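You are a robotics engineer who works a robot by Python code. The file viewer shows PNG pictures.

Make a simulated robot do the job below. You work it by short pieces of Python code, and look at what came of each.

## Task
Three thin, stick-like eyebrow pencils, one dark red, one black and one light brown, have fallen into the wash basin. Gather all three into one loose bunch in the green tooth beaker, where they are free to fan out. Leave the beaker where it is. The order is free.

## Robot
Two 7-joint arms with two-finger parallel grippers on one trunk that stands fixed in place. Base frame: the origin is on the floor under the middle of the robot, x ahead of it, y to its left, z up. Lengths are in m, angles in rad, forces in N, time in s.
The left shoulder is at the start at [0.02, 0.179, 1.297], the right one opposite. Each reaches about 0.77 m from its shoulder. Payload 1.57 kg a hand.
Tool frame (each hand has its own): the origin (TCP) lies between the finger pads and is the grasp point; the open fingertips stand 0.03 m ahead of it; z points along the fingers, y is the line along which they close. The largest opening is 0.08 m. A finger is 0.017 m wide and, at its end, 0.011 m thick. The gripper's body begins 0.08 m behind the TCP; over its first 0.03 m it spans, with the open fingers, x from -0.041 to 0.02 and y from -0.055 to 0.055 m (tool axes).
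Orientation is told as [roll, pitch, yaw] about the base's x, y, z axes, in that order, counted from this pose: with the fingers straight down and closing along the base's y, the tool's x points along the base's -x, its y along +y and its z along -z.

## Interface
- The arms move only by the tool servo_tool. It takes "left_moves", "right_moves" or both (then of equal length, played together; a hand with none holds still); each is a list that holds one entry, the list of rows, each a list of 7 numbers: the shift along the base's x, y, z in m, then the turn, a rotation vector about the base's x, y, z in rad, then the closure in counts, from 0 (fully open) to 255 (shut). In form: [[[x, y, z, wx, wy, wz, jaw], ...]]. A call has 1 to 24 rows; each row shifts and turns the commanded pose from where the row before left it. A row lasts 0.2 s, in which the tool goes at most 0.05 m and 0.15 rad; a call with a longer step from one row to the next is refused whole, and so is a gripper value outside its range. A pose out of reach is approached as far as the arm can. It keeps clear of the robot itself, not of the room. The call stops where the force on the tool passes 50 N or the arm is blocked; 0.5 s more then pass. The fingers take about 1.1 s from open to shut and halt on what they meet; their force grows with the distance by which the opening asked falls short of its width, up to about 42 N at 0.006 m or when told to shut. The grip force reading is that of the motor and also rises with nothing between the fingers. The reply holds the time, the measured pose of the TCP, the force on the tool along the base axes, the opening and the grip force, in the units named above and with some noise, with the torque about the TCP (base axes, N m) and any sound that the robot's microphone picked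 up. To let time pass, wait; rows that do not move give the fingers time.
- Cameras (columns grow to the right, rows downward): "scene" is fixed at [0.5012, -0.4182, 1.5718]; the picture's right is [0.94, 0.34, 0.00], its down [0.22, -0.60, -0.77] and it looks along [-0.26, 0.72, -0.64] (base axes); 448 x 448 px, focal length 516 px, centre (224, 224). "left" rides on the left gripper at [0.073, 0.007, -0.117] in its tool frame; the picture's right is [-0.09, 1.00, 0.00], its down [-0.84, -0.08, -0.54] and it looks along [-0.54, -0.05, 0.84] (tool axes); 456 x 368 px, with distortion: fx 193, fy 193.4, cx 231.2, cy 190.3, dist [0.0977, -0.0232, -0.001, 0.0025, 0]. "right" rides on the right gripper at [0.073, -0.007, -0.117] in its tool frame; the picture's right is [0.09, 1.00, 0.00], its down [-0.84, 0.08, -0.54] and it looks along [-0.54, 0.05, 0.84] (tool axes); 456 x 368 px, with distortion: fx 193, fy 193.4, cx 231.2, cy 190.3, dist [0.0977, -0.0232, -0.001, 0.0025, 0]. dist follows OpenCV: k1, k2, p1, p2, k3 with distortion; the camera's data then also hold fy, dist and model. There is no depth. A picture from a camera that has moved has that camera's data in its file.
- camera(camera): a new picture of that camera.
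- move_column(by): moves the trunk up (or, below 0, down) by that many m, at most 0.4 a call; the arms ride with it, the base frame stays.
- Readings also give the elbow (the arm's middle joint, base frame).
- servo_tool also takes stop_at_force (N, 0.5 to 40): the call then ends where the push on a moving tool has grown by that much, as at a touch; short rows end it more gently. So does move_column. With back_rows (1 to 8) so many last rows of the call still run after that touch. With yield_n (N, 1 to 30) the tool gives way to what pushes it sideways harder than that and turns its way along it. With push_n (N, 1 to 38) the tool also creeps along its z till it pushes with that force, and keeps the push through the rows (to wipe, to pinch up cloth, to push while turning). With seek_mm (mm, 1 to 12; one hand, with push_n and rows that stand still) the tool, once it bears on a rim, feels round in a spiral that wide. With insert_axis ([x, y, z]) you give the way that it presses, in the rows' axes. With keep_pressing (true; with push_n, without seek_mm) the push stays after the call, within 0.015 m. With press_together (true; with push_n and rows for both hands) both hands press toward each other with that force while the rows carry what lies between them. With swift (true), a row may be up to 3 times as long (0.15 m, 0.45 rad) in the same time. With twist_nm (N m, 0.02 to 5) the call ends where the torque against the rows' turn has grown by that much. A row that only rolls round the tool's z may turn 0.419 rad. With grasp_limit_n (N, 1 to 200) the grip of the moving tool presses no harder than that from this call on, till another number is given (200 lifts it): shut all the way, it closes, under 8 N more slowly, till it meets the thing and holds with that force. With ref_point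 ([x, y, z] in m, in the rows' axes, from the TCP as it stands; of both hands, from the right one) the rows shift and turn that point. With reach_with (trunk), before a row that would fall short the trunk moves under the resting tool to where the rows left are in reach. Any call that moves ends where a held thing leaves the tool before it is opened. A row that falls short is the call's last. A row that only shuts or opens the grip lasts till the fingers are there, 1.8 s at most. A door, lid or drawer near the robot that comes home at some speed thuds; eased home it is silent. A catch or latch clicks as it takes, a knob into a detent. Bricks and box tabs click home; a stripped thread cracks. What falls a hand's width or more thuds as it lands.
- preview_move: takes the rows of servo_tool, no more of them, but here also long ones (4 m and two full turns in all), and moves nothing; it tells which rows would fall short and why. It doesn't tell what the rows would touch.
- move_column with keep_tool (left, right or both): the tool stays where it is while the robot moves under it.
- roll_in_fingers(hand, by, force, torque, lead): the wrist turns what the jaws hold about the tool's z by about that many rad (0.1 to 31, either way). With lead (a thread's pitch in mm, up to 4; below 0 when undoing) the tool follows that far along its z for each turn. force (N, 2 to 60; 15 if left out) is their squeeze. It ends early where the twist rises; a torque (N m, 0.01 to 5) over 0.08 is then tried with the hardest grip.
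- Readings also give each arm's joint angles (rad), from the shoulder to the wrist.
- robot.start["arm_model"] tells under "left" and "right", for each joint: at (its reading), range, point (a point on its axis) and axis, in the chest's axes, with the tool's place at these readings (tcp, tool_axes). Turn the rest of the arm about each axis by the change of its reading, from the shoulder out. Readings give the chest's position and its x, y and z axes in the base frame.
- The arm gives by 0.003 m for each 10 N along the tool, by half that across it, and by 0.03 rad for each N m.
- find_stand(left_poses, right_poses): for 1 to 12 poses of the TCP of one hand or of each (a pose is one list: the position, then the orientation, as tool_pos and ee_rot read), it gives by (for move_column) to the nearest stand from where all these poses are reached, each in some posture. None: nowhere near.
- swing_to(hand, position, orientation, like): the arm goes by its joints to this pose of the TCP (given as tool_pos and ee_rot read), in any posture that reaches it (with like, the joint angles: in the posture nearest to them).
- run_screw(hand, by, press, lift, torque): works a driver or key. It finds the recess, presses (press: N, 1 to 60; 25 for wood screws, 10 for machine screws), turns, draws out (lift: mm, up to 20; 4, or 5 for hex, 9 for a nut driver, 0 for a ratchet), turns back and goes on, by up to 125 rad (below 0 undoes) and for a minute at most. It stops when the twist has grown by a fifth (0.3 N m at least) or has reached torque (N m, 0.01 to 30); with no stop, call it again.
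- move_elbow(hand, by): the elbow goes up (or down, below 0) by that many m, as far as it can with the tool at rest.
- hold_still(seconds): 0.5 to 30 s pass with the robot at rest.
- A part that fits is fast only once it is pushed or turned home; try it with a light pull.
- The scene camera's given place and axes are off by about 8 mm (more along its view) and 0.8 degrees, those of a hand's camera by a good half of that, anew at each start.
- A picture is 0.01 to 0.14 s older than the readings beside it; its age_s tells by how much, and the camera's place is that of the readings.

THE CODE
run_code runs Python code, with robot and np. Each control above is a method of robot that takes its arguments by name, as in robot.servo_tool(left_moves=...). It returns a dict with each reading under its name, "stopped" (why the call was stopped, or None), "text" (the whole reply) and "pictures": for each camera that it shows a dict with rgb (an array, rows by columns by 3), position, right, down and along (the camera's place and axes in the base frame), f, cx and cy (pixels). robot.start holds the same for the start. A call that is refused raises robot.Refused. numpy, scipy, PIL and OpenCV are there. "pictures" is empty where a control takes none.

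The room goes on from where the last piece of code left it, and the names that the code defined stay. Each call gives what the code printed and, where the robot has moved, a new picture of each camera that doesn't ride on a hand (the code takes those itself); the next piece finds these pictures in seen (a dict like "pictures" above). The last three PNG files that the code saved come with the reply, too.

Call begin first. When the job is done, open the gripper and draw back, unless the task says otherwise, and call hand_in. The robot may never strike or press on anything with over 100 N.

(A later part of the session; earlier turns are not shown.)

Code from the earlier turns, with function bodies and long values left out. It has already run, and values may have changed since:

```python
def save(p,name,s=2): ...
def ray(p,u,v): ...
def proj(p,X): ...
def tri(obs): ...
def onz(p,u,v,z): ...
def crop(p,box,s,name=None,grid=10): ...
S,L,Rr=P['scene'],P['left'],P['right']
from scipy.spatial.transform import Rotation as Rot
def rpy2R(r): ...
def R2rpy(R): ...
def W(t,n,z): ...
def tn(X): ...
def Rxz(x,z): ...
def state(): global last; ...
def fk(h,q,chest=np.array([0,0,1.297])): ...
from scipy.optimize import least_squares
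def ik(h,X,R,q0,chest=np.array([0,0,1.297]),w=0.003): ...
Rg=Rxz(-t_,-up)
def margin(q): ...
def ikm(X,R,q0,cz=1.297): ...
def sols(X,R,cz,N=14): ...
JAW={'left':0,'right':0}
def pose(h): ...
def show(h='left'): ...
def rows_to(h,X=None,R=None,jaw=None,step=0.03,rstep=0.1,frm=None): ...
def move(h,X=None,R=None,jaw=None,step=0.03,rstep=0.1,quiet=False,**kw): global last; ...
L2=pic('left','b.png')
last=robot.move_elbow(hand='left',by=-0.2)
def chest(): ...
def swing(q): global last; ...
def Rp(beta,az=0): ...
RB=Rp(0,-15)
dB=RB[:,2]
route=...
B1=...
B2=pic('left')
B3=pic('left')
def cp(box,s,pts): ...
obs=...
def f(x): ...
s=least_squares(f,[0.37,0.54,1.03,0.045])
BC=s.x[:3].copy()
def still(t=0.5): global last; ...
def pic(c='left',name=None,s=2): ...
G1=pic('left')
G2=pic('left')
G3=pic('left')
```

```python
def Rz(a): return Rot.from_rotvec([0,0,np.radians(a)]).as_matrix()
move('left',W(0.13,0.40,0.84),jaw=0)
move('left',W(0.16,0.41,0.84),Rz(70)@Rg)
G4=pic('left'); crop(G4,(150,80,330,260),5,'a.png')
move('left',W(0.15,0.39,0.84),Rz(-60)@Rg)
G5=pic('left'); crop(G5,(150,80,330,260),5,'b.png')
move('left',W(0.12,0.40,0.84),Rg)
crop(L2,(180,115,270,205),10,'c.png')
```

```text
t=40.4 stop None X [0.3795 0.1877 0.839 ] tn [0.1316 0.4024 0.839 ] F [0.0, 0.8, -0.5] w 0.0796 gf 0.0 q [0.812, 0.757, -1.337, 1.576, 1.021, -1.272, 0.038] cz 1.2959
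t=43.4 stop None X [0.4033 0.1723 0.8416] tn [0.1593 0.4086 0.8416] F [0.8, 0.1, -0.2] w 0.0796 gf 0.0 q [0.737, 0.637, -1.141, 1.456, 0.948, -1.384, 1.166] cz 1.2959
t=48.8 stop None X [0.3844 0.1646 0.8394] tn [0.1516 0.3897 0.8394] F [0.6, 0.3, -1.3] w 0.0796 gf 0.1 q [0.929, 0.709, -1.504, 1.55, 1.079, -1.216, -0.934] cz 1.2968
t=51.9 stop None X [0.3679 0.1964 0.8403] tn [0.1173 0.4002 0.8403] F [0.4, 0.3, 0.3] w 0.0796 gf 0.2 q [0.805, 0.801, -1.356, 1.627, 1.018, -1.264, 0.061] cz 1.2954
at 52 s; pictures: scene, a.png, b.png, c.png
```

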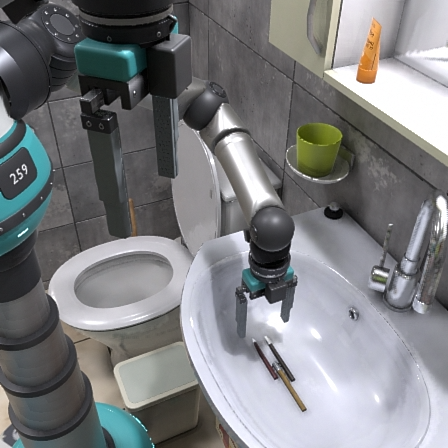

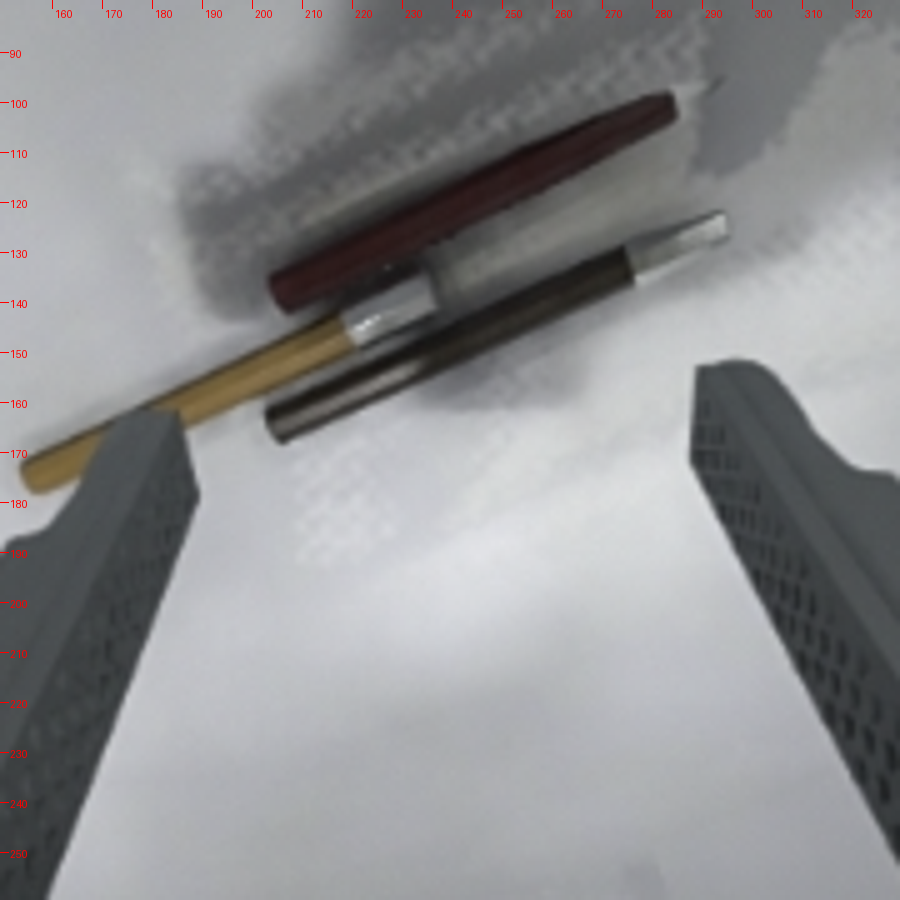

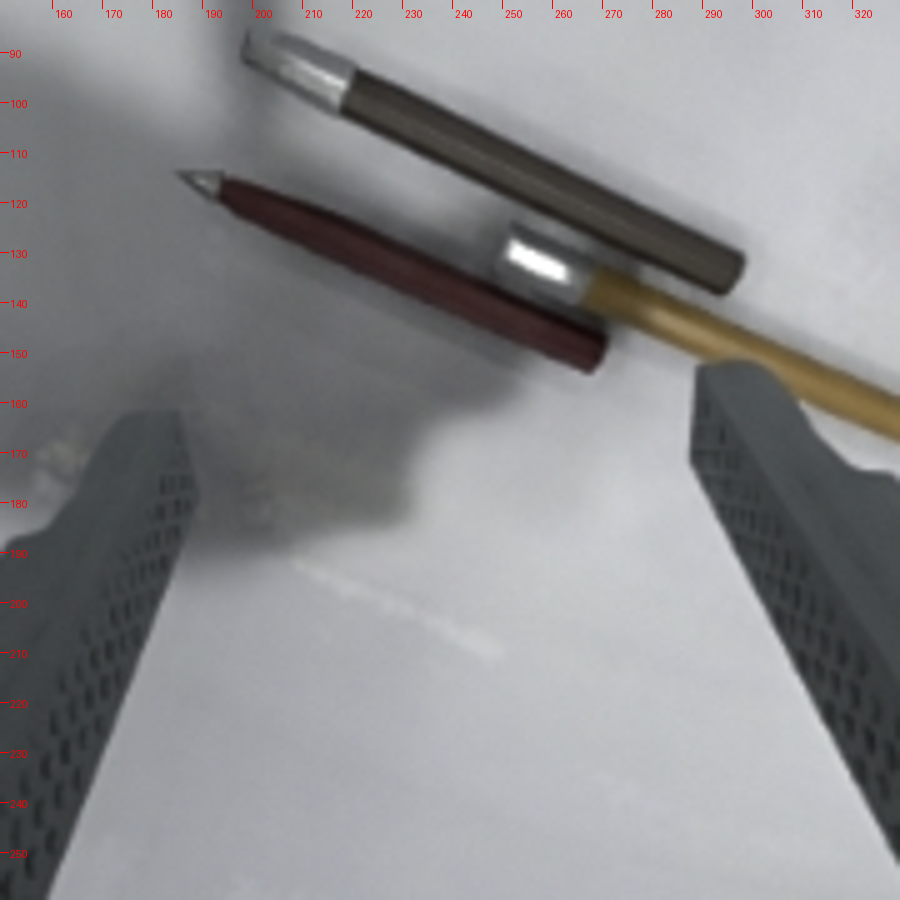

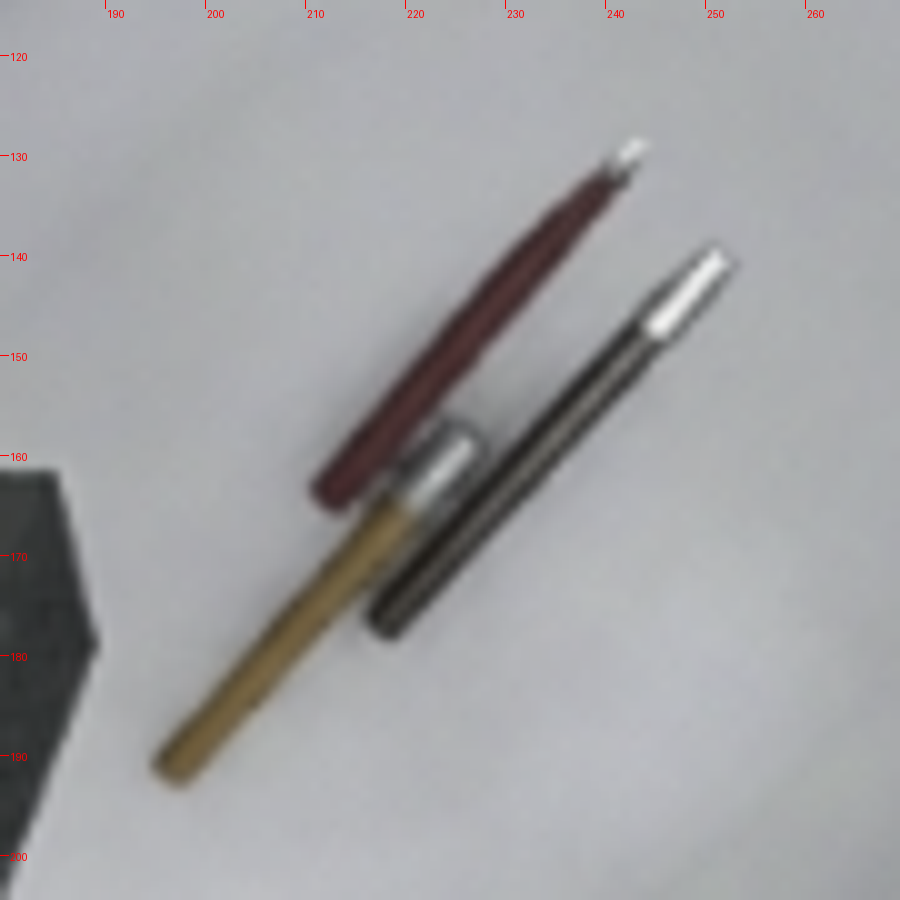

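```python
names=['redtip','redneck','redend','blktip','blkneck','blkend','brcap','brneck','brend']
N_=None
def cpn(box,s,pts): return [None if p is None else (box[0]+p[0]/s-.5,box[1]+p[1]/s-.5) for p in pts]
views=[(G1,cpn((170,90),7,[(403,202),(410,261),(453,692),(562,220),(568,340),(587,747),(510,545),(517,648),(543,962)])),
(G2,cpn((160,110),6,[(403,174),(411,236),(458,660),(584,192),(588,320),(600,715),(516,515),(526,625),(550,912)])),
(G4,cpn((150,80),5,[(722,82),(672,104),(280,293),(725,224),(630,266),(276,425),(432,288),(350,329),(30,477)])),
(G5,cpn((150,80),5,[(176,173),(222,189),(596,354),(245,46),(348,87),(733,274),(503,246),(588,284),None])),
(L2,cpn((180,115),10,[(643,140),(612,177),(325,497),(720,252),(652,335),(381,625),(467,430),(402,505),(170,772)]))]
def cor(p,c):
    A=np.c_[p['right'],p['down'],p['along']];A2=A@Rot.from_rotvec(c[3:]).as_matrix()
    q=dict(p);q['position']=p['position']+A@c[:3];q['right'],q['down'],q['along']=A2.T;return q
X0=np.array([tri([(p,*o[i]) for p,o in views if o[i] is not None])[0] for i in range(9)])
T2=G2['tool']
fing=[((0.0085,-0.04,0.03),(160+155/6-.5,110+313/6-.5)),((-0.0085,-0.04,0.03),(160+179/6-.5,110+416/6-.5)),((0.0085,0.04,0.03),(160+776/6-.5,110+258/6-.5)),((-0.0085,0.04,0.03),(160+769/6-.5,110+372/6-.5))]
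for a,b in fing: print(proj(G2,T2[0]+T2[1]@np.array(a)),b)
def f(x):
    c=x[:6];X=x[6:33].reshape(9,3);b=x[33:];r=[]
    for p,o in views:
        pc=cor(p,c)
        for i in range(9):
            if o[i] is not None: r+=list((proj(pc,X[i])-o[i])/0.6)
    for p,pts in obs:
        pc=cor(p,c)
        r+=[(np.linalg.norm(onz(pc,u,v,b[2])[:2]-b[:2])-b[3])/0.002 for u,v in pts]
    pc=cor(G2,c)
    for a,bb in fing: r+=list((proj(pc,T2[0]+T2[1]@np.array(a))-bb)/1.5)
    return np.r_[r,c[:3]/0.004,c[3:]/0.007]
s=least_squares(f,np.r_[np.zeros(6),X0.ravel(),0.376,0.52,1.045,0.046]);C=s.x[:6];XP=s.x[6:33].reshape(9,3)
print('cal',C,'rms',np.sqrt(np.mean(s.fun**2)));print(s.fun.round(1))
for nme,x,x0 in zip(names,XP,X0): print(nme,tn(x),tn(x0))
print('beaker',s.x[33:],tn(s.x[33:36]))
for a,b in fing: print(proj(cor(G2,C),T2[0]+T2[1]@np.array(a)),b)
```

```text
[180.2312 161.7289] (185.33333333333334, 161.66666666666666)
[184.897  179.7567] (189.33333333333334, 178.83333333333331)
[278.6882 153.3466] (288.83333333333337, 152.5)
[277.7196 172.3567] (287.66666666666663, 171.5)
cal [-0.0046  0.0017  0.0091 -0.0005  0.0011 -0.0184] rms 0.8266479142120405
[-0.4  0.9 -0.3  0.5  0.3  0.1 -0.   0.6  0.6  0.5  0.6  0.4 -0.6  0.9
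 -0.1  0.4  0.2  0.6  1.   0.1  0.9 -0.7  0.7 -0.8  0.8  0.1  1.4 -1.3
  0.9 -0.8  0.9  0.6  0.4 -1.5  0.2 -0.1  0.  -0.7  0.   0.3 -0.5  0.6
  0.1 -0.6 -0.2  0.7 -0.8  0.7 -0.8 -0.3 -0.7  1.4 -0.   0.1 -0.4 -0.6
 -0.3  0.5 -0.5  1.1 -0.   0.  -0.2  1.9 -1.   0.6 -0.9 -0.9 -0.6  1.3
 -0.5 -0.5 -0.9 -0.3  0.2 -0.6  0.  -0.7 -0.1 -1.4 -0.3 -0.6  0.2 -1.1
  0.8 -0.5 -0.  -1.  -0.5  0.5  0.1  0.4  0.2  0.1 -0.   0.1  0.1  0.5
 -0.8  0.2 -0.7 -0.5 -1.5 -0.2  0.6  0.5  0.1  1.   0.1  0.5 -0.2 -1.2
  0.8 -1.3 -3.2 -1.  -1.8 -0.2 -1.9 -0.8 -1.  -1.1  0.4  2.3 -0.1  0.2
 -2.6]
redtip [0.0947 0.3932 0.75  ] [0.0903 0.3975 0.7441]
redneck [0.1037 0.3936 0.749 ] [0.0998 0.3977 0.743 ]
redend [0.1895 0.3952 0.7451] [0.19   0.3981 0.7401]
blktip [0.0996 0.4187 0.7485] [0.0961 0.4244 0.7424]
blkneck [0.1193 0.4199 0.7474] [0.1169 0.4252 0.742 ]
blkend [0.2055 0.4222 0.7447] [0.2066 0.4261 0.7409]
brcap [0.1592 0.4075 0.7432] [0.1586 0.4116 0.7376]
brneck [0.179  0.4081 0.7476] [0.1793 0.4117 0.7426]
brend [0.2657 0.4106 0.7441] [0.2631 0.4116 0.7455]
beaker [0.3713 0.5146 1.0557 0.044 ] [-0.1075  0.6254  1.0557]
[183.4395 156.8098] (185.33333333333334, 161.66666666666666)
[187.8619 176.2003] (189.33333333333334, 178.83333333333331)
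[288.4948 149.5987] (288.83333333333337, 152.5)
[286.4918 170.0481] (287.66666666666663, 171.5)
at 52 s; pictures: none, as the robot has not moved
```

```python
def fine(X,R,tol=0.0007,n=3):
    for i in range(n):
        still()
        if np.linalg.norm(pose('left')[0]-X)<tol: break
        move('left',X,R,step=0.01,quiet=True)
    show()
move('left',W(0.118,0.394,0.80),Rg,jaw=207)
fine(W(0.118,0.394,0.793),Rg)
G=pic('left'); crop(G,(180,110,300,230),8,'a.png')
print(R2rpy(pose('left')[1]),R2rpy(Rg))
```

```text
t=52.8 stop None X [0.3643 0.1907 0.8004] tn [0.1189 0.3936 0.8004] F [-0.9, -0.7, 0.0] w 0.0286 gf 0.0 q [0.752, 0.733, -1.375, 1.503, 0.977, -1.182, 0.028] cz 1.2955
t=56.1 stop None X [0.3638 0.1921 0.7926] tn [0.1175 0.3943 0.7926] F [0.2, 0.4, 0.2] w 0.0148 gf 0.1 q [0.735, 0.73, -1.375, 1.485, 0.962, -1.154, 0.033] cz 1.2955
[-0.    -0.002 -0.793] [ 0.      0.     -0.7953]
at 57 s; pictures: scene, a.png
```

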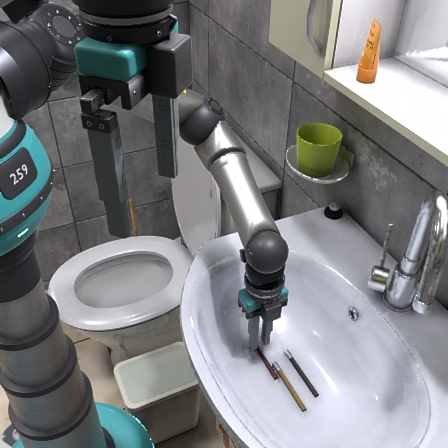

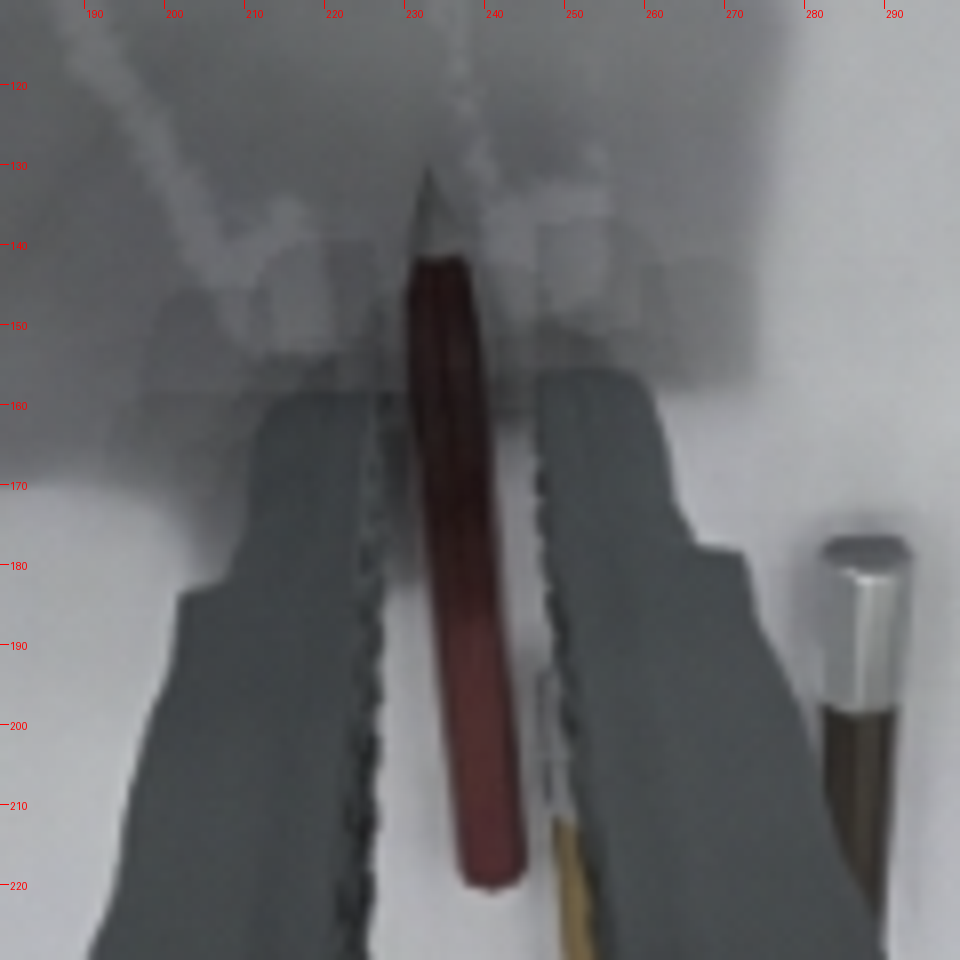

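```python
Ga=pic('left','a.png'); show(); print(last['text'])
Sa=robot.camera(camera='scene')['pictures']['scene']; crop(Sa,(230,315,340,425),8,'b.png')
Ra_=robot.camera(camera='right')['pictures']['right']; save(Ra_,'c.png')
```

```text
t=57.1 stop None X [0.3641 0.1916 0.7929] tn [0.1181 0.3941 0.7929] F [0.0, 0.4, 0.9] w 0.0148 gf 0.0 q [0.738, 0.726, -1.375, 1.484, 0.965, -1.157, 0.031] cz 1.2955
clock: 57.1
left_tool_pos: [0.3641, 0.1916, 0.7929]
left_ee_rot: [0.0, -0.003, -0.793]
left_contact_force: [0.0, 0.4, 0.9]
left_mean force: [-0.18, -0.13, 0.16]
left_wrist_torque: [-0.01, -0.01, 0.01]
left_grip_width: 0.0148
left_gripper_force: 0.0
left_joint angles: [0.738, 0.726, -1.375, 1.484, 0.965, -1.157, 0.031]
left_elbow: [0.1828, 0.3508, 1.1267]
right_tool_pos: [0.3198, -0.1012, 1.3294]
right_ee_rot: [0.001, 0.0, -0.001]
right_contact_force: [-0.6, -0.1, -0.9]
right_mean force: [-0.32, -0.14, -0.13]
right_wrist_torque: [-0.02, -0.03, 0.02]
right_grip_width: 0.0799
right_gripper_force: 0.0
right_joint angles: [2.274, 0.649, -1.6, 1.791, -0.925, 1.822, -1.925]
right_elbow: [0.2113, -0.333, 1.4569]
trunk travel left (down, up): [-0.349, 0.221]
chest position: [0.0005, 0.0002, 1.2955]
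chest axes: [[1.0, 0.0, 0.0], [0.0, 1.0, 0.0], [0.0, 0.0, 1.0]]
at 57 s; pictures: scene, a.png, b.png, c.png
```

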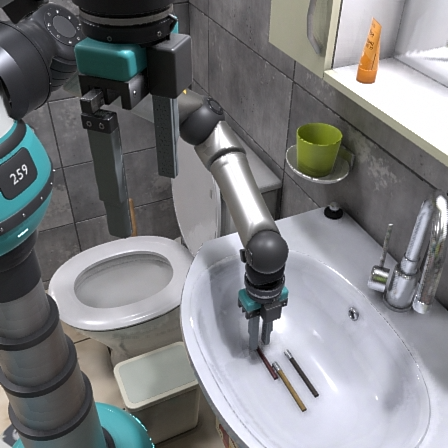

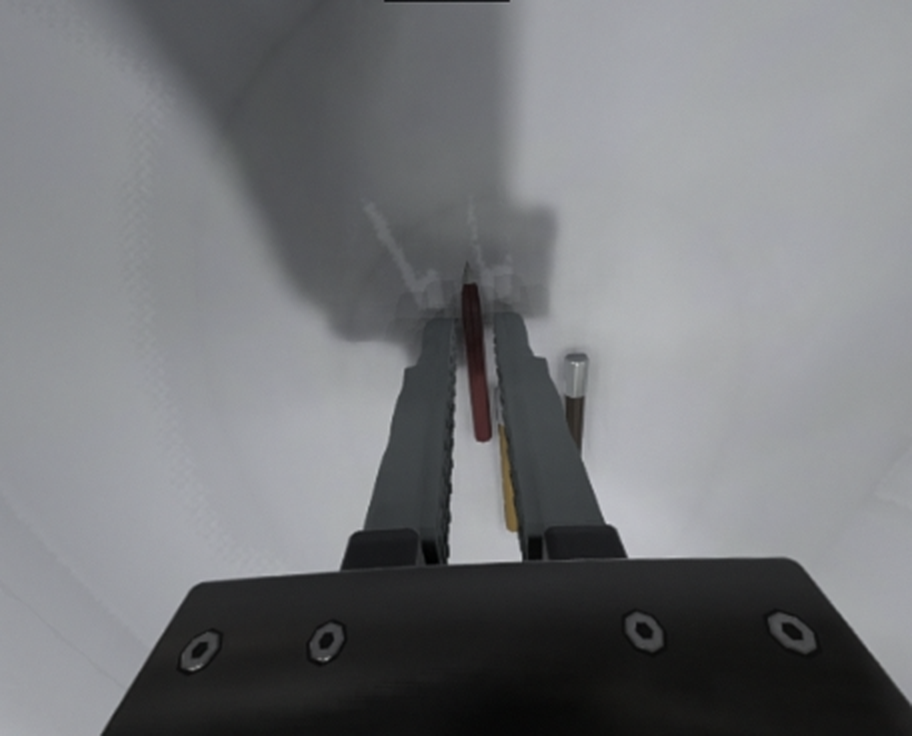

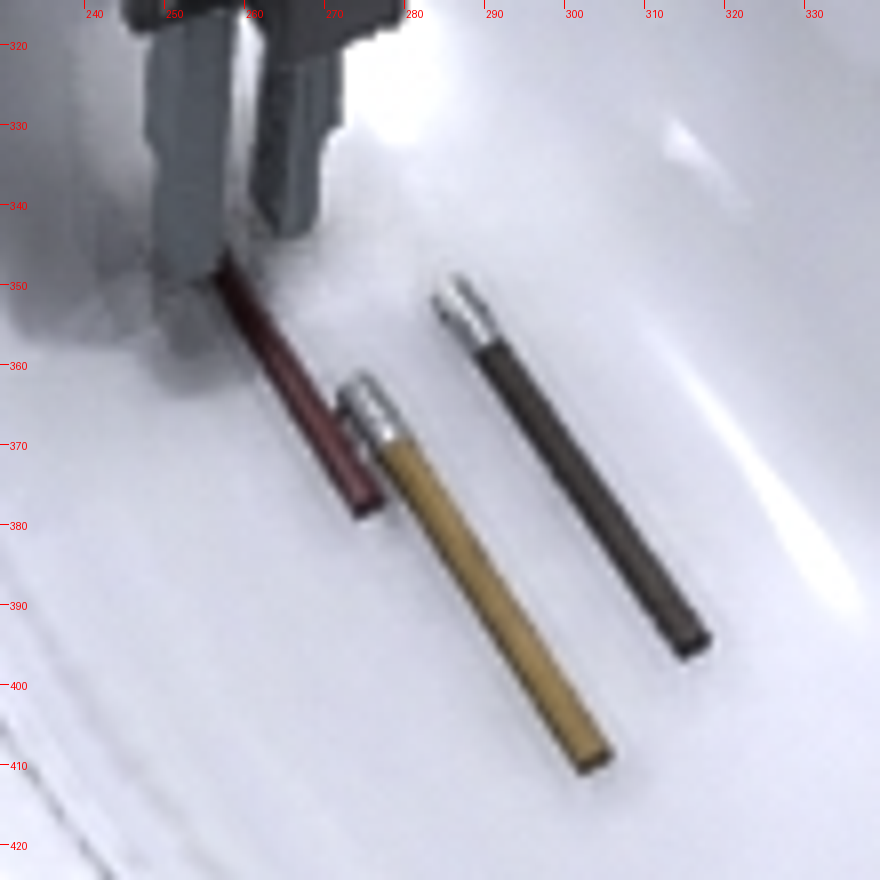

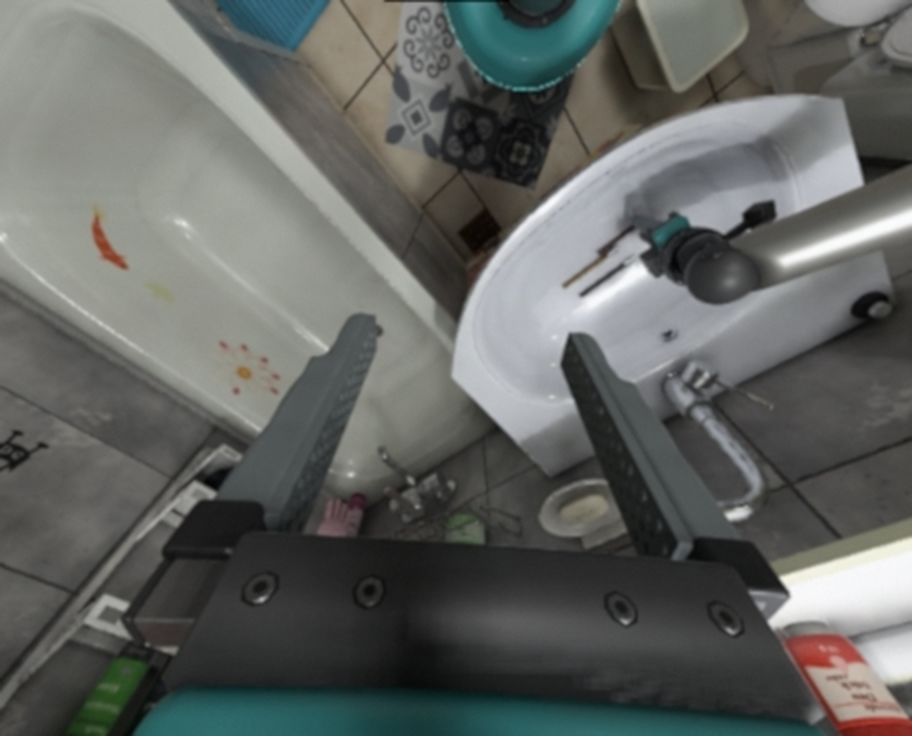

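```python
last=robot.servo_tool(left_moves=[[[0,0,-0.0015,0,0,0,JAW['left']]]*18],stop_at_force=2.5); show(); print(last['text'][:400])
G=pic('left'); crop(G,(180,110,300,230),8,'a.png'); show(); print(last['left_mean force'])
```

```text
t=59.7 stop stopped in row 10 (left hand): the force on the tool changed by as much as was asked; the commanded pose now lies on the row's line, as far along as the tool got X [0.364  0.1928 0.7788] tn [0.1172 0.3949 0.7788] F [0.0, 0.3, 0.3] w 0.0148 gf 0.0 q [0.721, 0.702, -1.379, 1.429, 0.956, -1.127, 0.012] cz 1.2955
clock: 59.7
left_tool_pos: [0.364, 0.1928, 0.7788]
left_ee_rot: [0.002, -0.002, -0.793]
left_contact_force: [0.0, 0.3, 0.3]
left_wrist_torque: [0.03, -0.03, -0.01]
left_grip_width: 0.0148
left_gripper_force: 0.0
left_joint angles: [0.721, 0.702, -1.379, 1.429, 0.956, -1.127, 0.012]
left_elbow: [0.1814, 0.3464, 1.1197]
right_tool_pos: [0.3197, -0.1012, 1.3294]
right_ee_rot: [0.001, 0.0, -0.001]
rig
t=60.2 stop None X [0.3655 0.1906 0.7784] tn [0.1198 0.3944 0.7784] F [-0.2, 0.7, 0.5] w 0.0148 gf 0.1 q [0.721, 0.7, -1.379, 1.428, 0.956, -1.127, 0.012] cz 1.2955
[0.37, 0.0, 0.25]
at 60 s; pictures: scene, a.png
```

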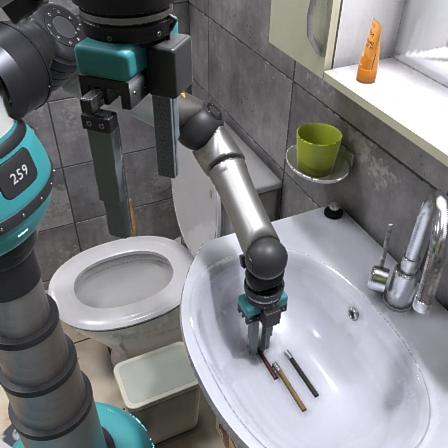

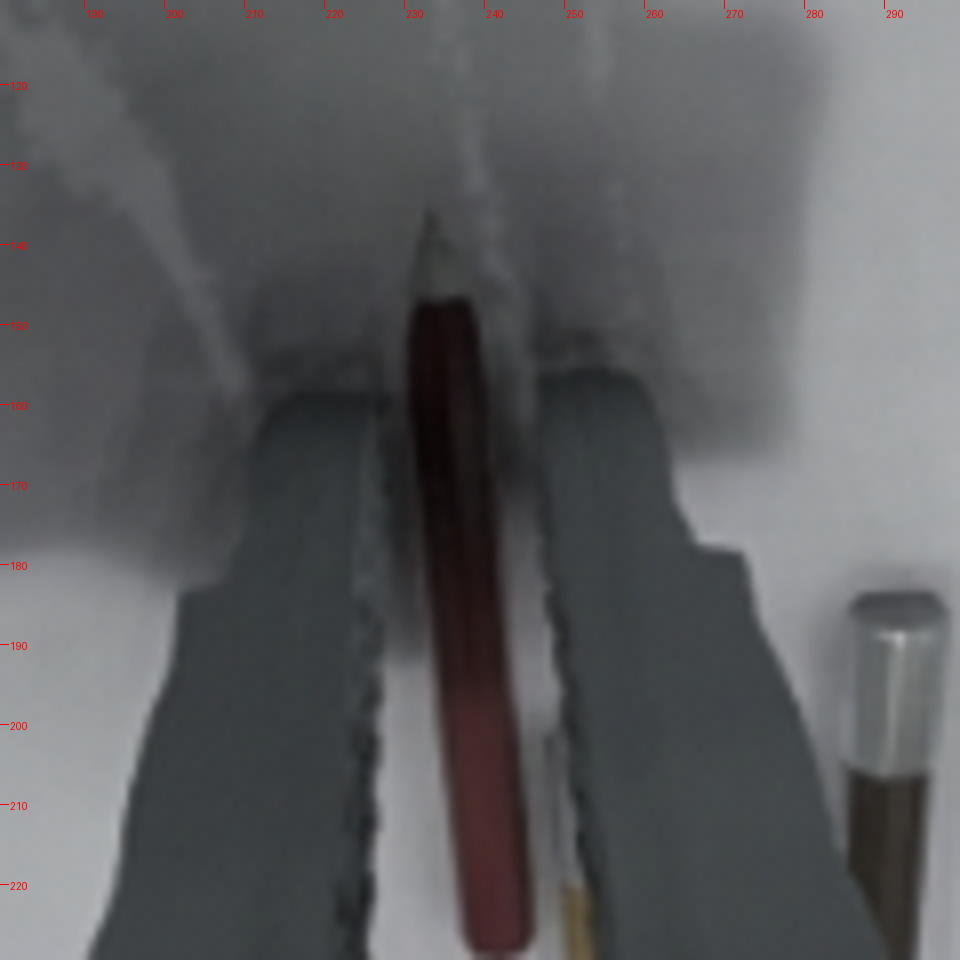

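```python
def rel(d,N=1,jaw=None,**kw):
    global last
    if jaw is not None: JAW['left']=jaw
    last=robot.servo_tool(left_moves=[[[float(a)/N for a in d]+[0,0,0,JAW['left']]]*N],**kw); show()
rel([0,0,0],3,jaw=255,grasp_limit_n=12)
rel([0,0,0.012],4)
rel([0,0,0.04],4)
G=pic('left'); crop(G,(170,110,310,280),6,'a.png'); show()
```

```text
t=61.7 stop None X [0.3644 0.1915 0.7808] tn [0.1184 0.3943 0.7808] F [0.4, 0.9, 2.4] w 0.0002 gf 0.2 q [0.723, 0.7, -1.379, 1.429, 0.956, -1.129, 0.014] cz 1.2955
t=62.8 stop None X [0.3634 0.192  0.7927] tn [0.1173 0.3939 0.7927] F [-0.1, 0.1, 0.2] w 0.0002 gf 0.0 q [0.733, 0.724, -1.372, 1.482, 0.96, -1.161, 0.031] cz 1.2955
t=64.0 stop None X [0.3627 0.1909 0.8325] tn [0.1176 0.3926 0.8325] F [0.0, 0.2, 0.2] w 0.0002 gf 0.1 q [0.775, 0.787, -1.342, 1.623, 0.99, -1.257, 0.072] cz 1.2955
t=64.5 stop None X [0.3631 0.1907 0.8324] tn [0.118  0.3928 0.8324] F [-1.2, 0.4, -0.6] w 0.0002 gf 0.2 q [0.775, 0.787, -1.342, 1.62, 0.99, -1.255, 0.07] cz 1.2955
at 65 s; pictures: scene, a.png
```

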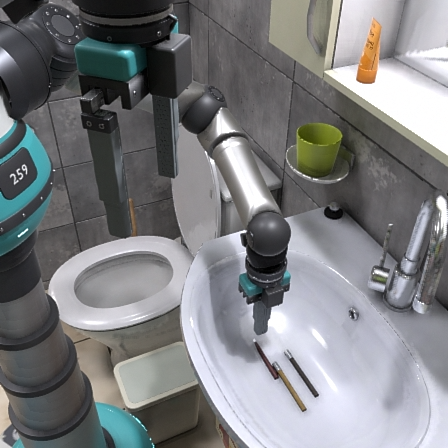

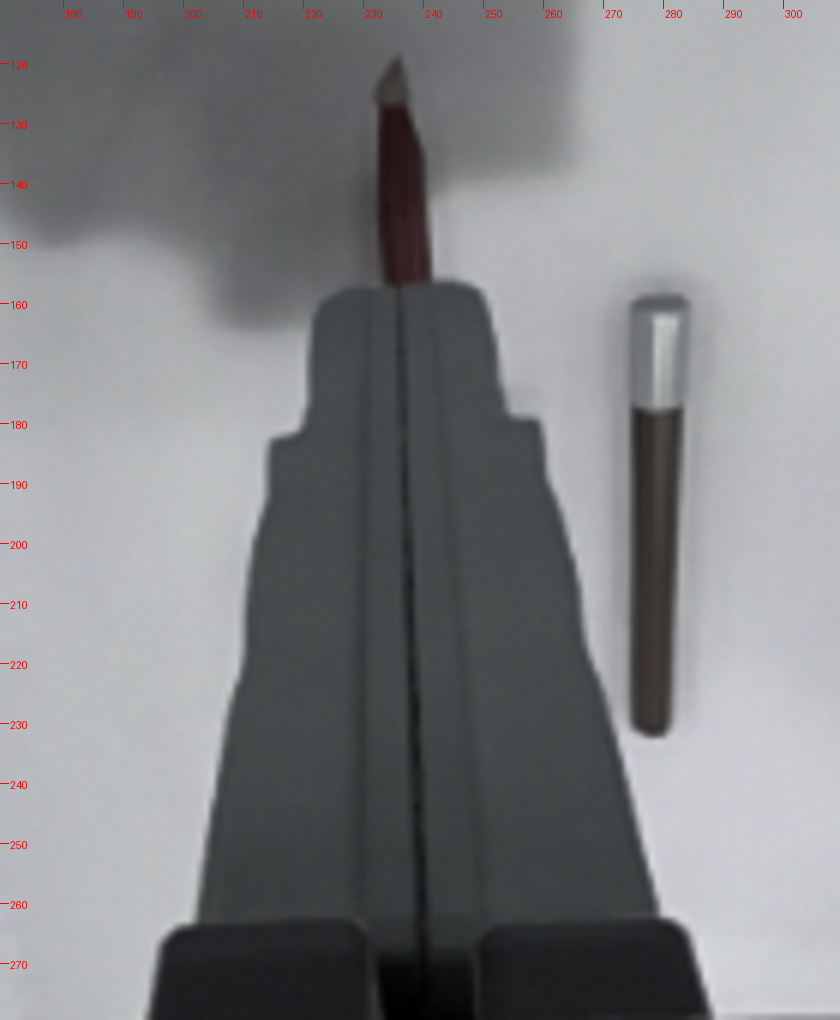

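```python
rel([0,0,0],1,jaw=204)
move('left',W(0.122,0.3945,0.80),Rg,step=0.008)
move('left',W(0.122,0.3945,0.783),Rg,step=0.003)
G=pic('left'); crop(G,(180,110,300,230),8,'a.png')
for i in range(14):
    last=robot.servo_tool(left_moves=[[[0,0,-0.001,0,0,0,JAW['left']]]+[[0,0,0,0,0,0,JAW['left']]]*3])
    still(0.5)
    print(tn(pose('left')[0]),last['left_mean force'],last['left_wrist_torque'])
    if last['left_mean force'][2]>2.5: break
G=pic('left'); crop(G,(180,110,300,230),8,'b.png')
```

```text
t=65.3 stop None X [0.3632 0.1907 0.8324] tn [0.1181 0.3929 0.8324] F [0.1, 0.2, -1.0] w 0.0161 gf 0.1 q [0.775, 0.787, -1.342, 1.62, 0.99, -1.255, 0.07] cz 1.2955
t=66.7 stop None X [0.3666 0.1903 0.7984] tn [0.1208 0.395  0.7984] F [-0.4, 0.7, -1.3] w 0.0161 gf 0.0 q [0.738, 0.724, -1.354, 1.489, 0.967, -1.182, 0.024] cz 1.2955
t=68.3 stop None X [0.3685 0.1887 0.7844] tn [0.1232 0.3952 0.7844] F [0.2, -0.6, 0.4] w 0.0161 gf 0.0 q [0.726, 0.688, -1.358, 1.417, 0.969, -1.154, -0.005] cz 1.2955
[0.1228 0.3961 0.783 ] [-0.17, 0.26, 0.12] [0.03, 0.0, -0.02]
[0.1242 0.3955 0.7814] [-0.31, -0.17, -0.14] [0.01, 0.01, 0.0]
[0.1232 0.395  0.781 ] [0.2, -0.11, 0.39] [-0.02, -0.01, -0.02]
[0.123  0.3953 0.7792] [-0.12, -0.01, -0.07] [-0.01, 0.03, -0.03]
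[0.1235 0.3943 0.779 ] [-0.1, -0.01, 0.1] [-0.02, 0.01, 0.04]
[0.1214 0.3949 0.7784] [0.59, -1.09, 1.11] [-0.02, -0.01, 0.01]
[0.1214 0.3949 0.7784] [-0.13, -0.44, 2.48] [0.04, -0.06, 0.0]
[0.1214 0.3949 0.7783] [-0.7, -0.77, 5.21] [0.1, 0.01, 0.01]
at 81 s; pictures: scene, a.png, b.png
```

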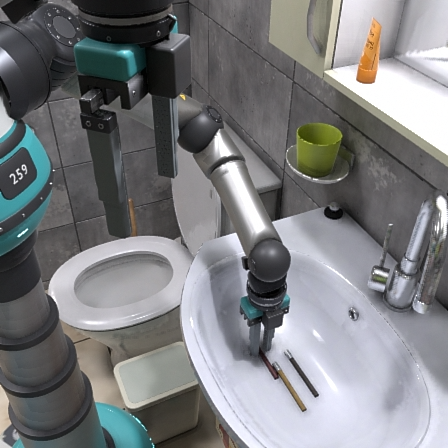

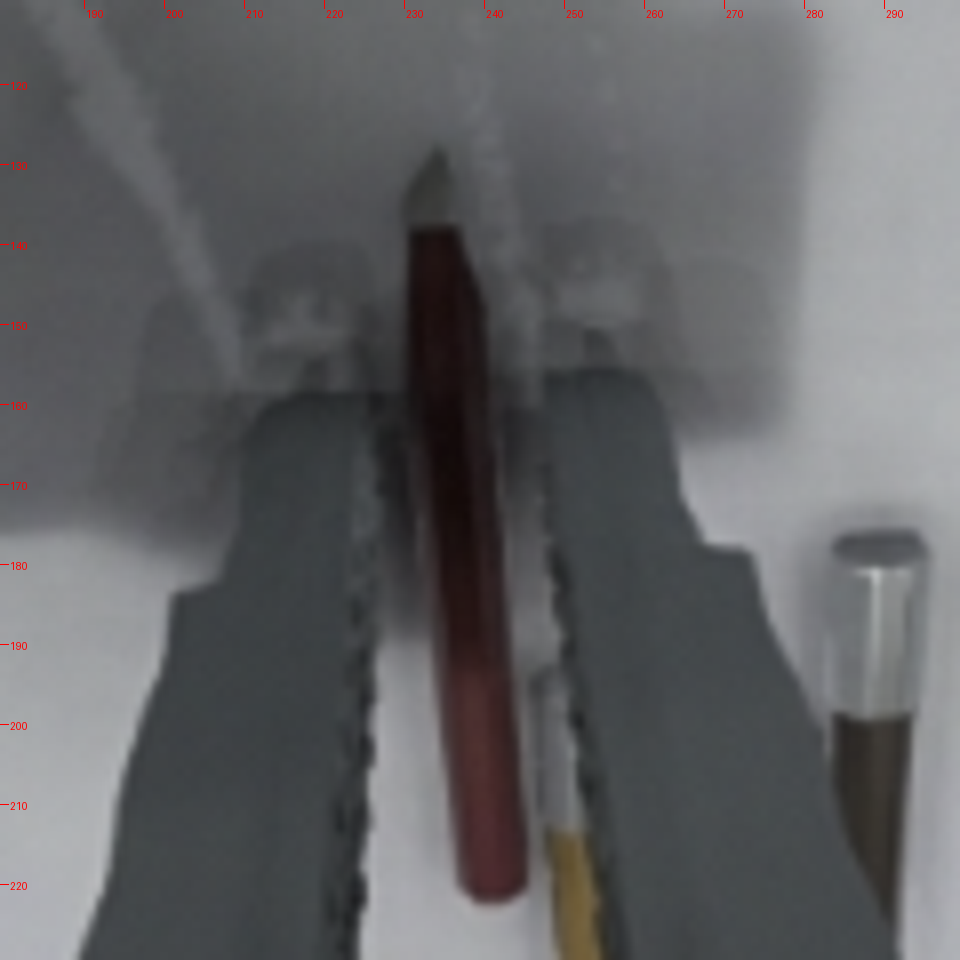

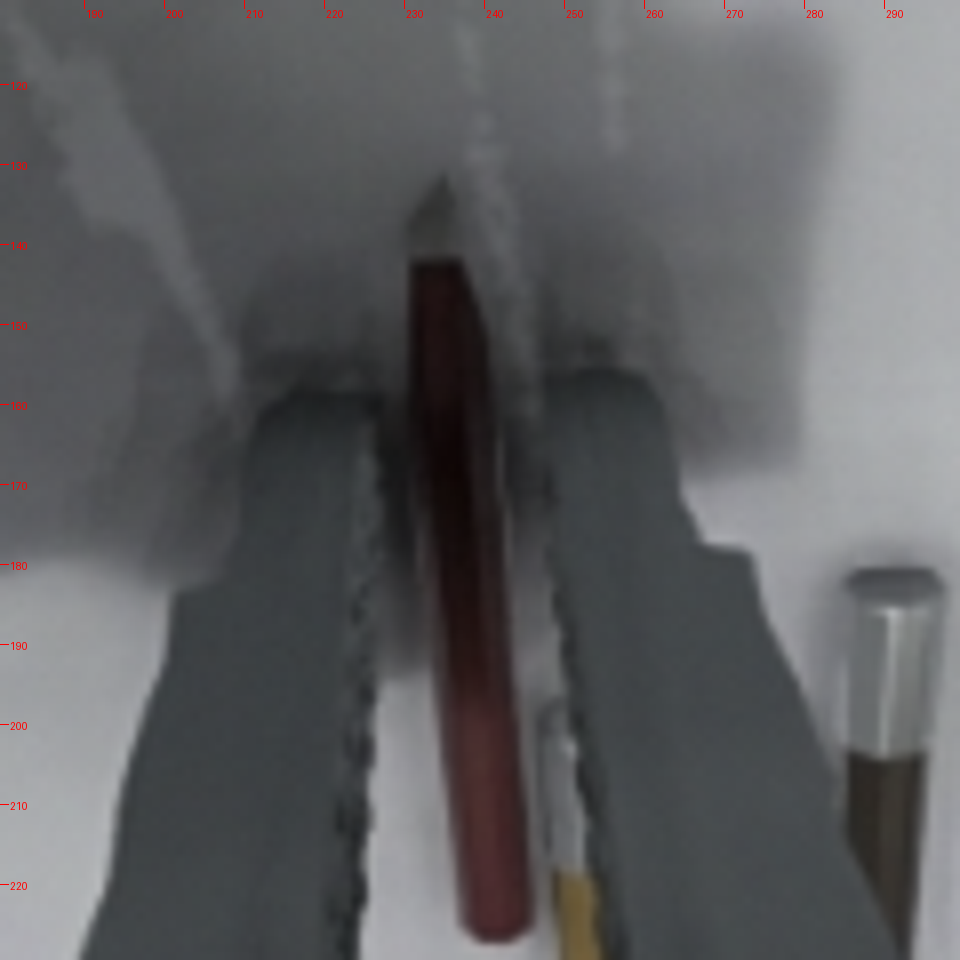

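```python
def rep():
    still(0.6); print(tn(pose('left')[0]),'F',last['left_mean force'],'T',last['left_wrist_torque'],'w',last['left_grip_width'],'gf',last['left_gripper_force'])
rel([0,0,0],2,jaw=219); rep()
G=pic('left'); crop(G,(200,120,280,200),12,'a.png')
rel([0,0,0],2,jaw=232); rep()
G=pic('left'); crop(G,(200,120,280,200),12,'b.png')
```

```text
t=81.8 stop None X [0.3682 0.1889 0.7784] tn [0.1229 0.3952 0.7784] F [0.7, 0.3, 4.3] w 0.0131 gf 0.4 q [0.717, 0.677, -1.361, 1.398, 0.955, -1.14, -0.01] cz 1.2955
[0.1237 0.3945 0.7786] F [-0.04, 0.49, 5.17] T [0.1, 0.02, 0.04] w 0.0158 gf 0.1
t=84.2 stop None X [0.3684 0.1898 0.7775] tn [0.1224 0.3959 0.7775] F [0.2, 0.7, 5.3] w 0.0085 gf 0.5 q [0.716, 0.679, -1.358, 1.396, 0.956, -1.133, -0.012] cz 1.296
[0.1224 0.3959 0.7775] F [0.57, 0.29, 4.8] T [0.1, 0.0, -0.02] w 0.0085 gf 0.5
at 85 s; pictures: scene, a.png, b.png
```

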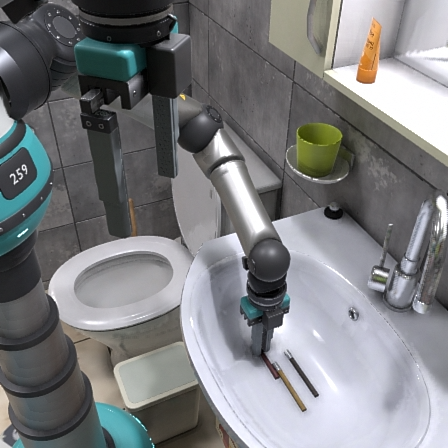

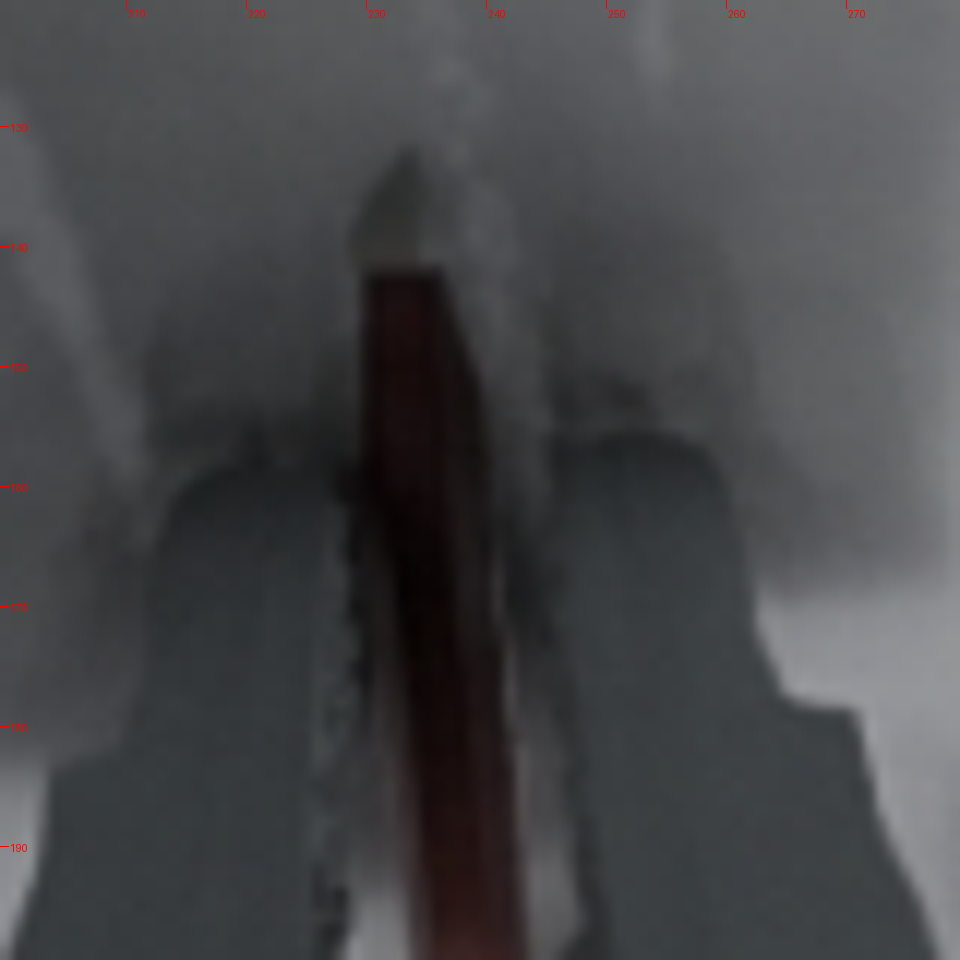

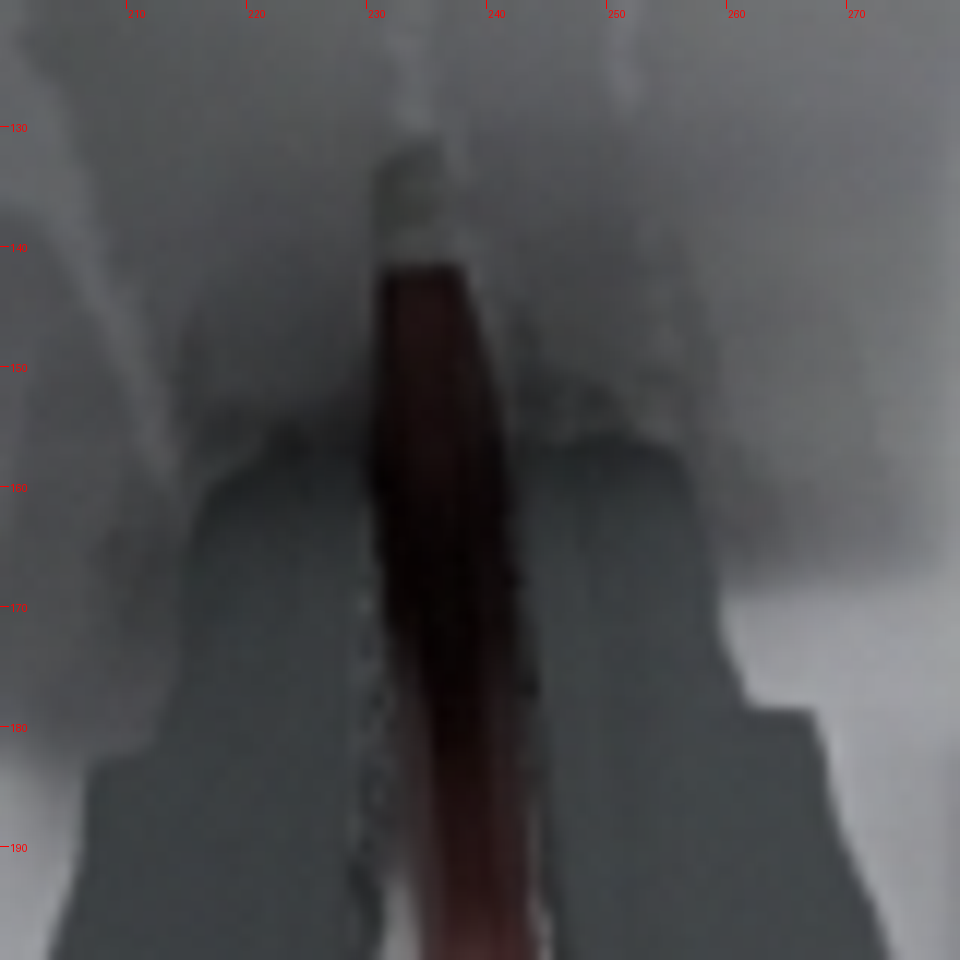

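```python
rel([0,0,0],3,jaw=243,grasp_limit_n=7); rep()
G=pic('left'); crop(G,(200,120,280,200),12,'a.png')
```

```text
t=86.3 stop None X [0.3697 0.1881 0.7791] tn [0.1245 0.3957 0.7791] F [1.3, -0.3, 7.8] w 0.0037 gf 0.5 q [0.717, 0.679, -1.356, 1.401, 0.958, -1.138, -0.009] cz 1.296
[0.1245 0.3957 0.7791] F [1.38, -0.09, 8.09] T [-0.01, 0.0, 0.0] w 0.0037 gf 0.7
at 87 s; pictures: scene, a.png
```

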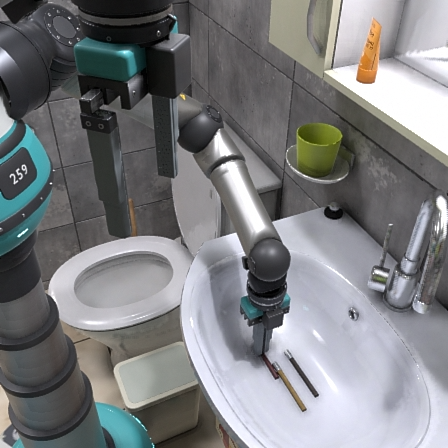

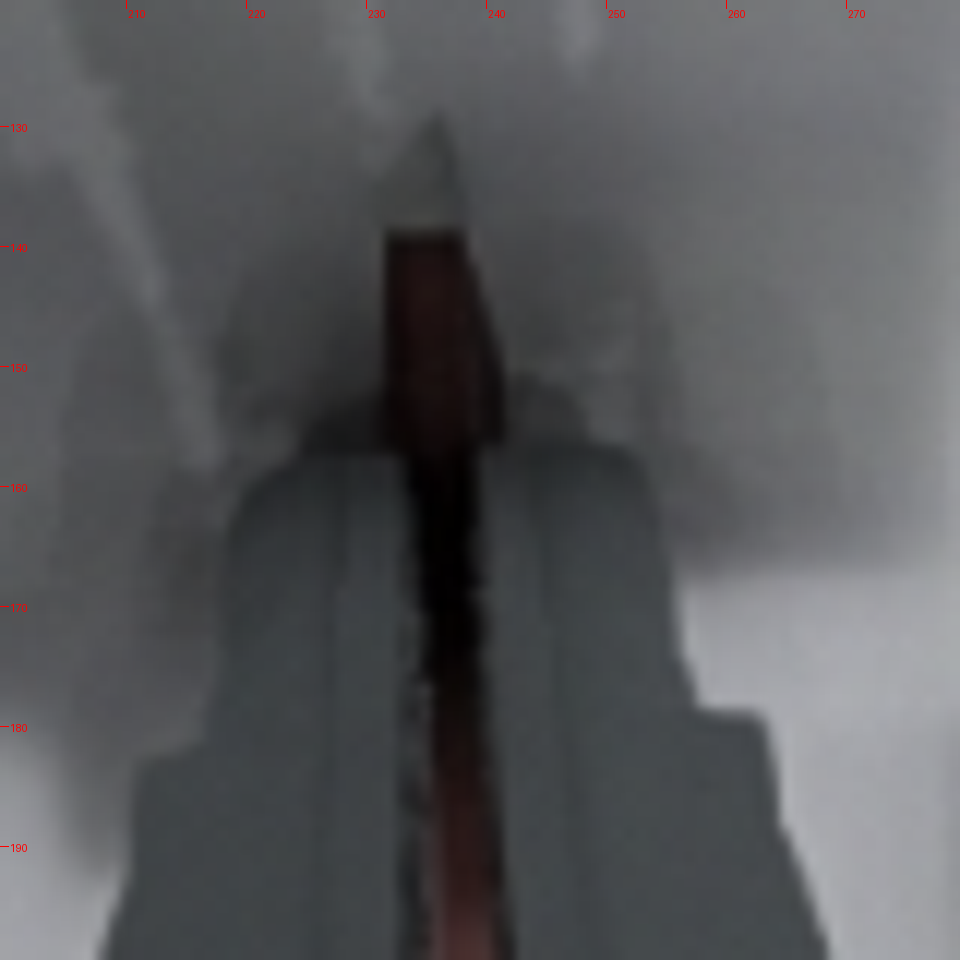

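```python
rel([0,0,0.004],4); rel([0,0,0.016],4,jaw=255); 
def touch(maxd=0.03,F=2.5,step=0.0015):
    global last
    N=min(24,int(np.ceil(maxd/step)))
    last=robot.servo_tool(left_moves=[[[0,0,-step,0,0,0,JAW['left']]]*N],stop_at_force=F)
    st=last['stopped'];z1=pose('left')[0];still(0.5)
    X=(z1+pose('left')[0])/2
    print('touch' if st else 'none',tn(X),'F',last['left_mean force'],'T',last['left_wrist_torque']); return X
probe=[]
for t,n in [(0.12,0.368),(0.16,0.368),(0.21,0.378),(0.12,0.42),(0.08,0.42)]:
    move('left',W(t,n,0.80),Rg,step=0.01,quiet=True)
    probe.append(touch(0.036)); last=robot.servo_tool(left_moves=[[[0,0,0.008,0,0,0,255]]*3])
G=pic('left'); crop(G,(170,110,310,280),6,'a.png'); show()
```

```text
t=88.5 stop None X [0.3672 0.1878 0.7801] tn [0.123  0.3937 0.7801] F [0.2, 0.4, 0.9] w 0.0034 gf 0.4 q [0.717, 0.682, -1.356, 1.408, 0.96, -1.141, -0.007] cz 1.2963
t=89.6 stop None X [0.3682 0.1876 0.796 ] tn [0.1238 0.3943 0.796 ] F [0.2, 0.1, -0.2] w 0.0003 gf 28.5 q [0.731, 0.714, -1.346, 1.473, 0.967, -1.18, 0.012] cz 1.2963
touch [0.1191 0.3691 0.782 ] F [-0.31, 0.06, 0.56] T [0.0, 0.02, 0.0]
touch [0.1599 0.3672 0.781 ] F [0.05, -0.24, 0.23] T [-0.02, 0.01, 0.02]
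touch [0.2088 0.3794 0.7695] F [-0.11, -0.13, 0.4] T [-0.03, -0.04, -0.01]
touch [0.1208 0.4198 0.78  ] F [0.21, 0.15, 0.18] T [0.0, -0.02, -0.02]
touch [0.0797 0.4181 0.7839] F [0.0, 0.12, 0.24] T [-0.02, 0.0, -0.01]
t=124.1 stop None X [0.3529 0.2361 0.8084] tn [0.0785 0.4173 0.8084] F [0.0, 0.2, -0.8] w 0.0003 gf 27.8 q [0.651, 0.857, -1.241, 1.571, 0.97, -1.187, -0.061] cz 1.2963
at 124 s; pictures: scene, a.png
```

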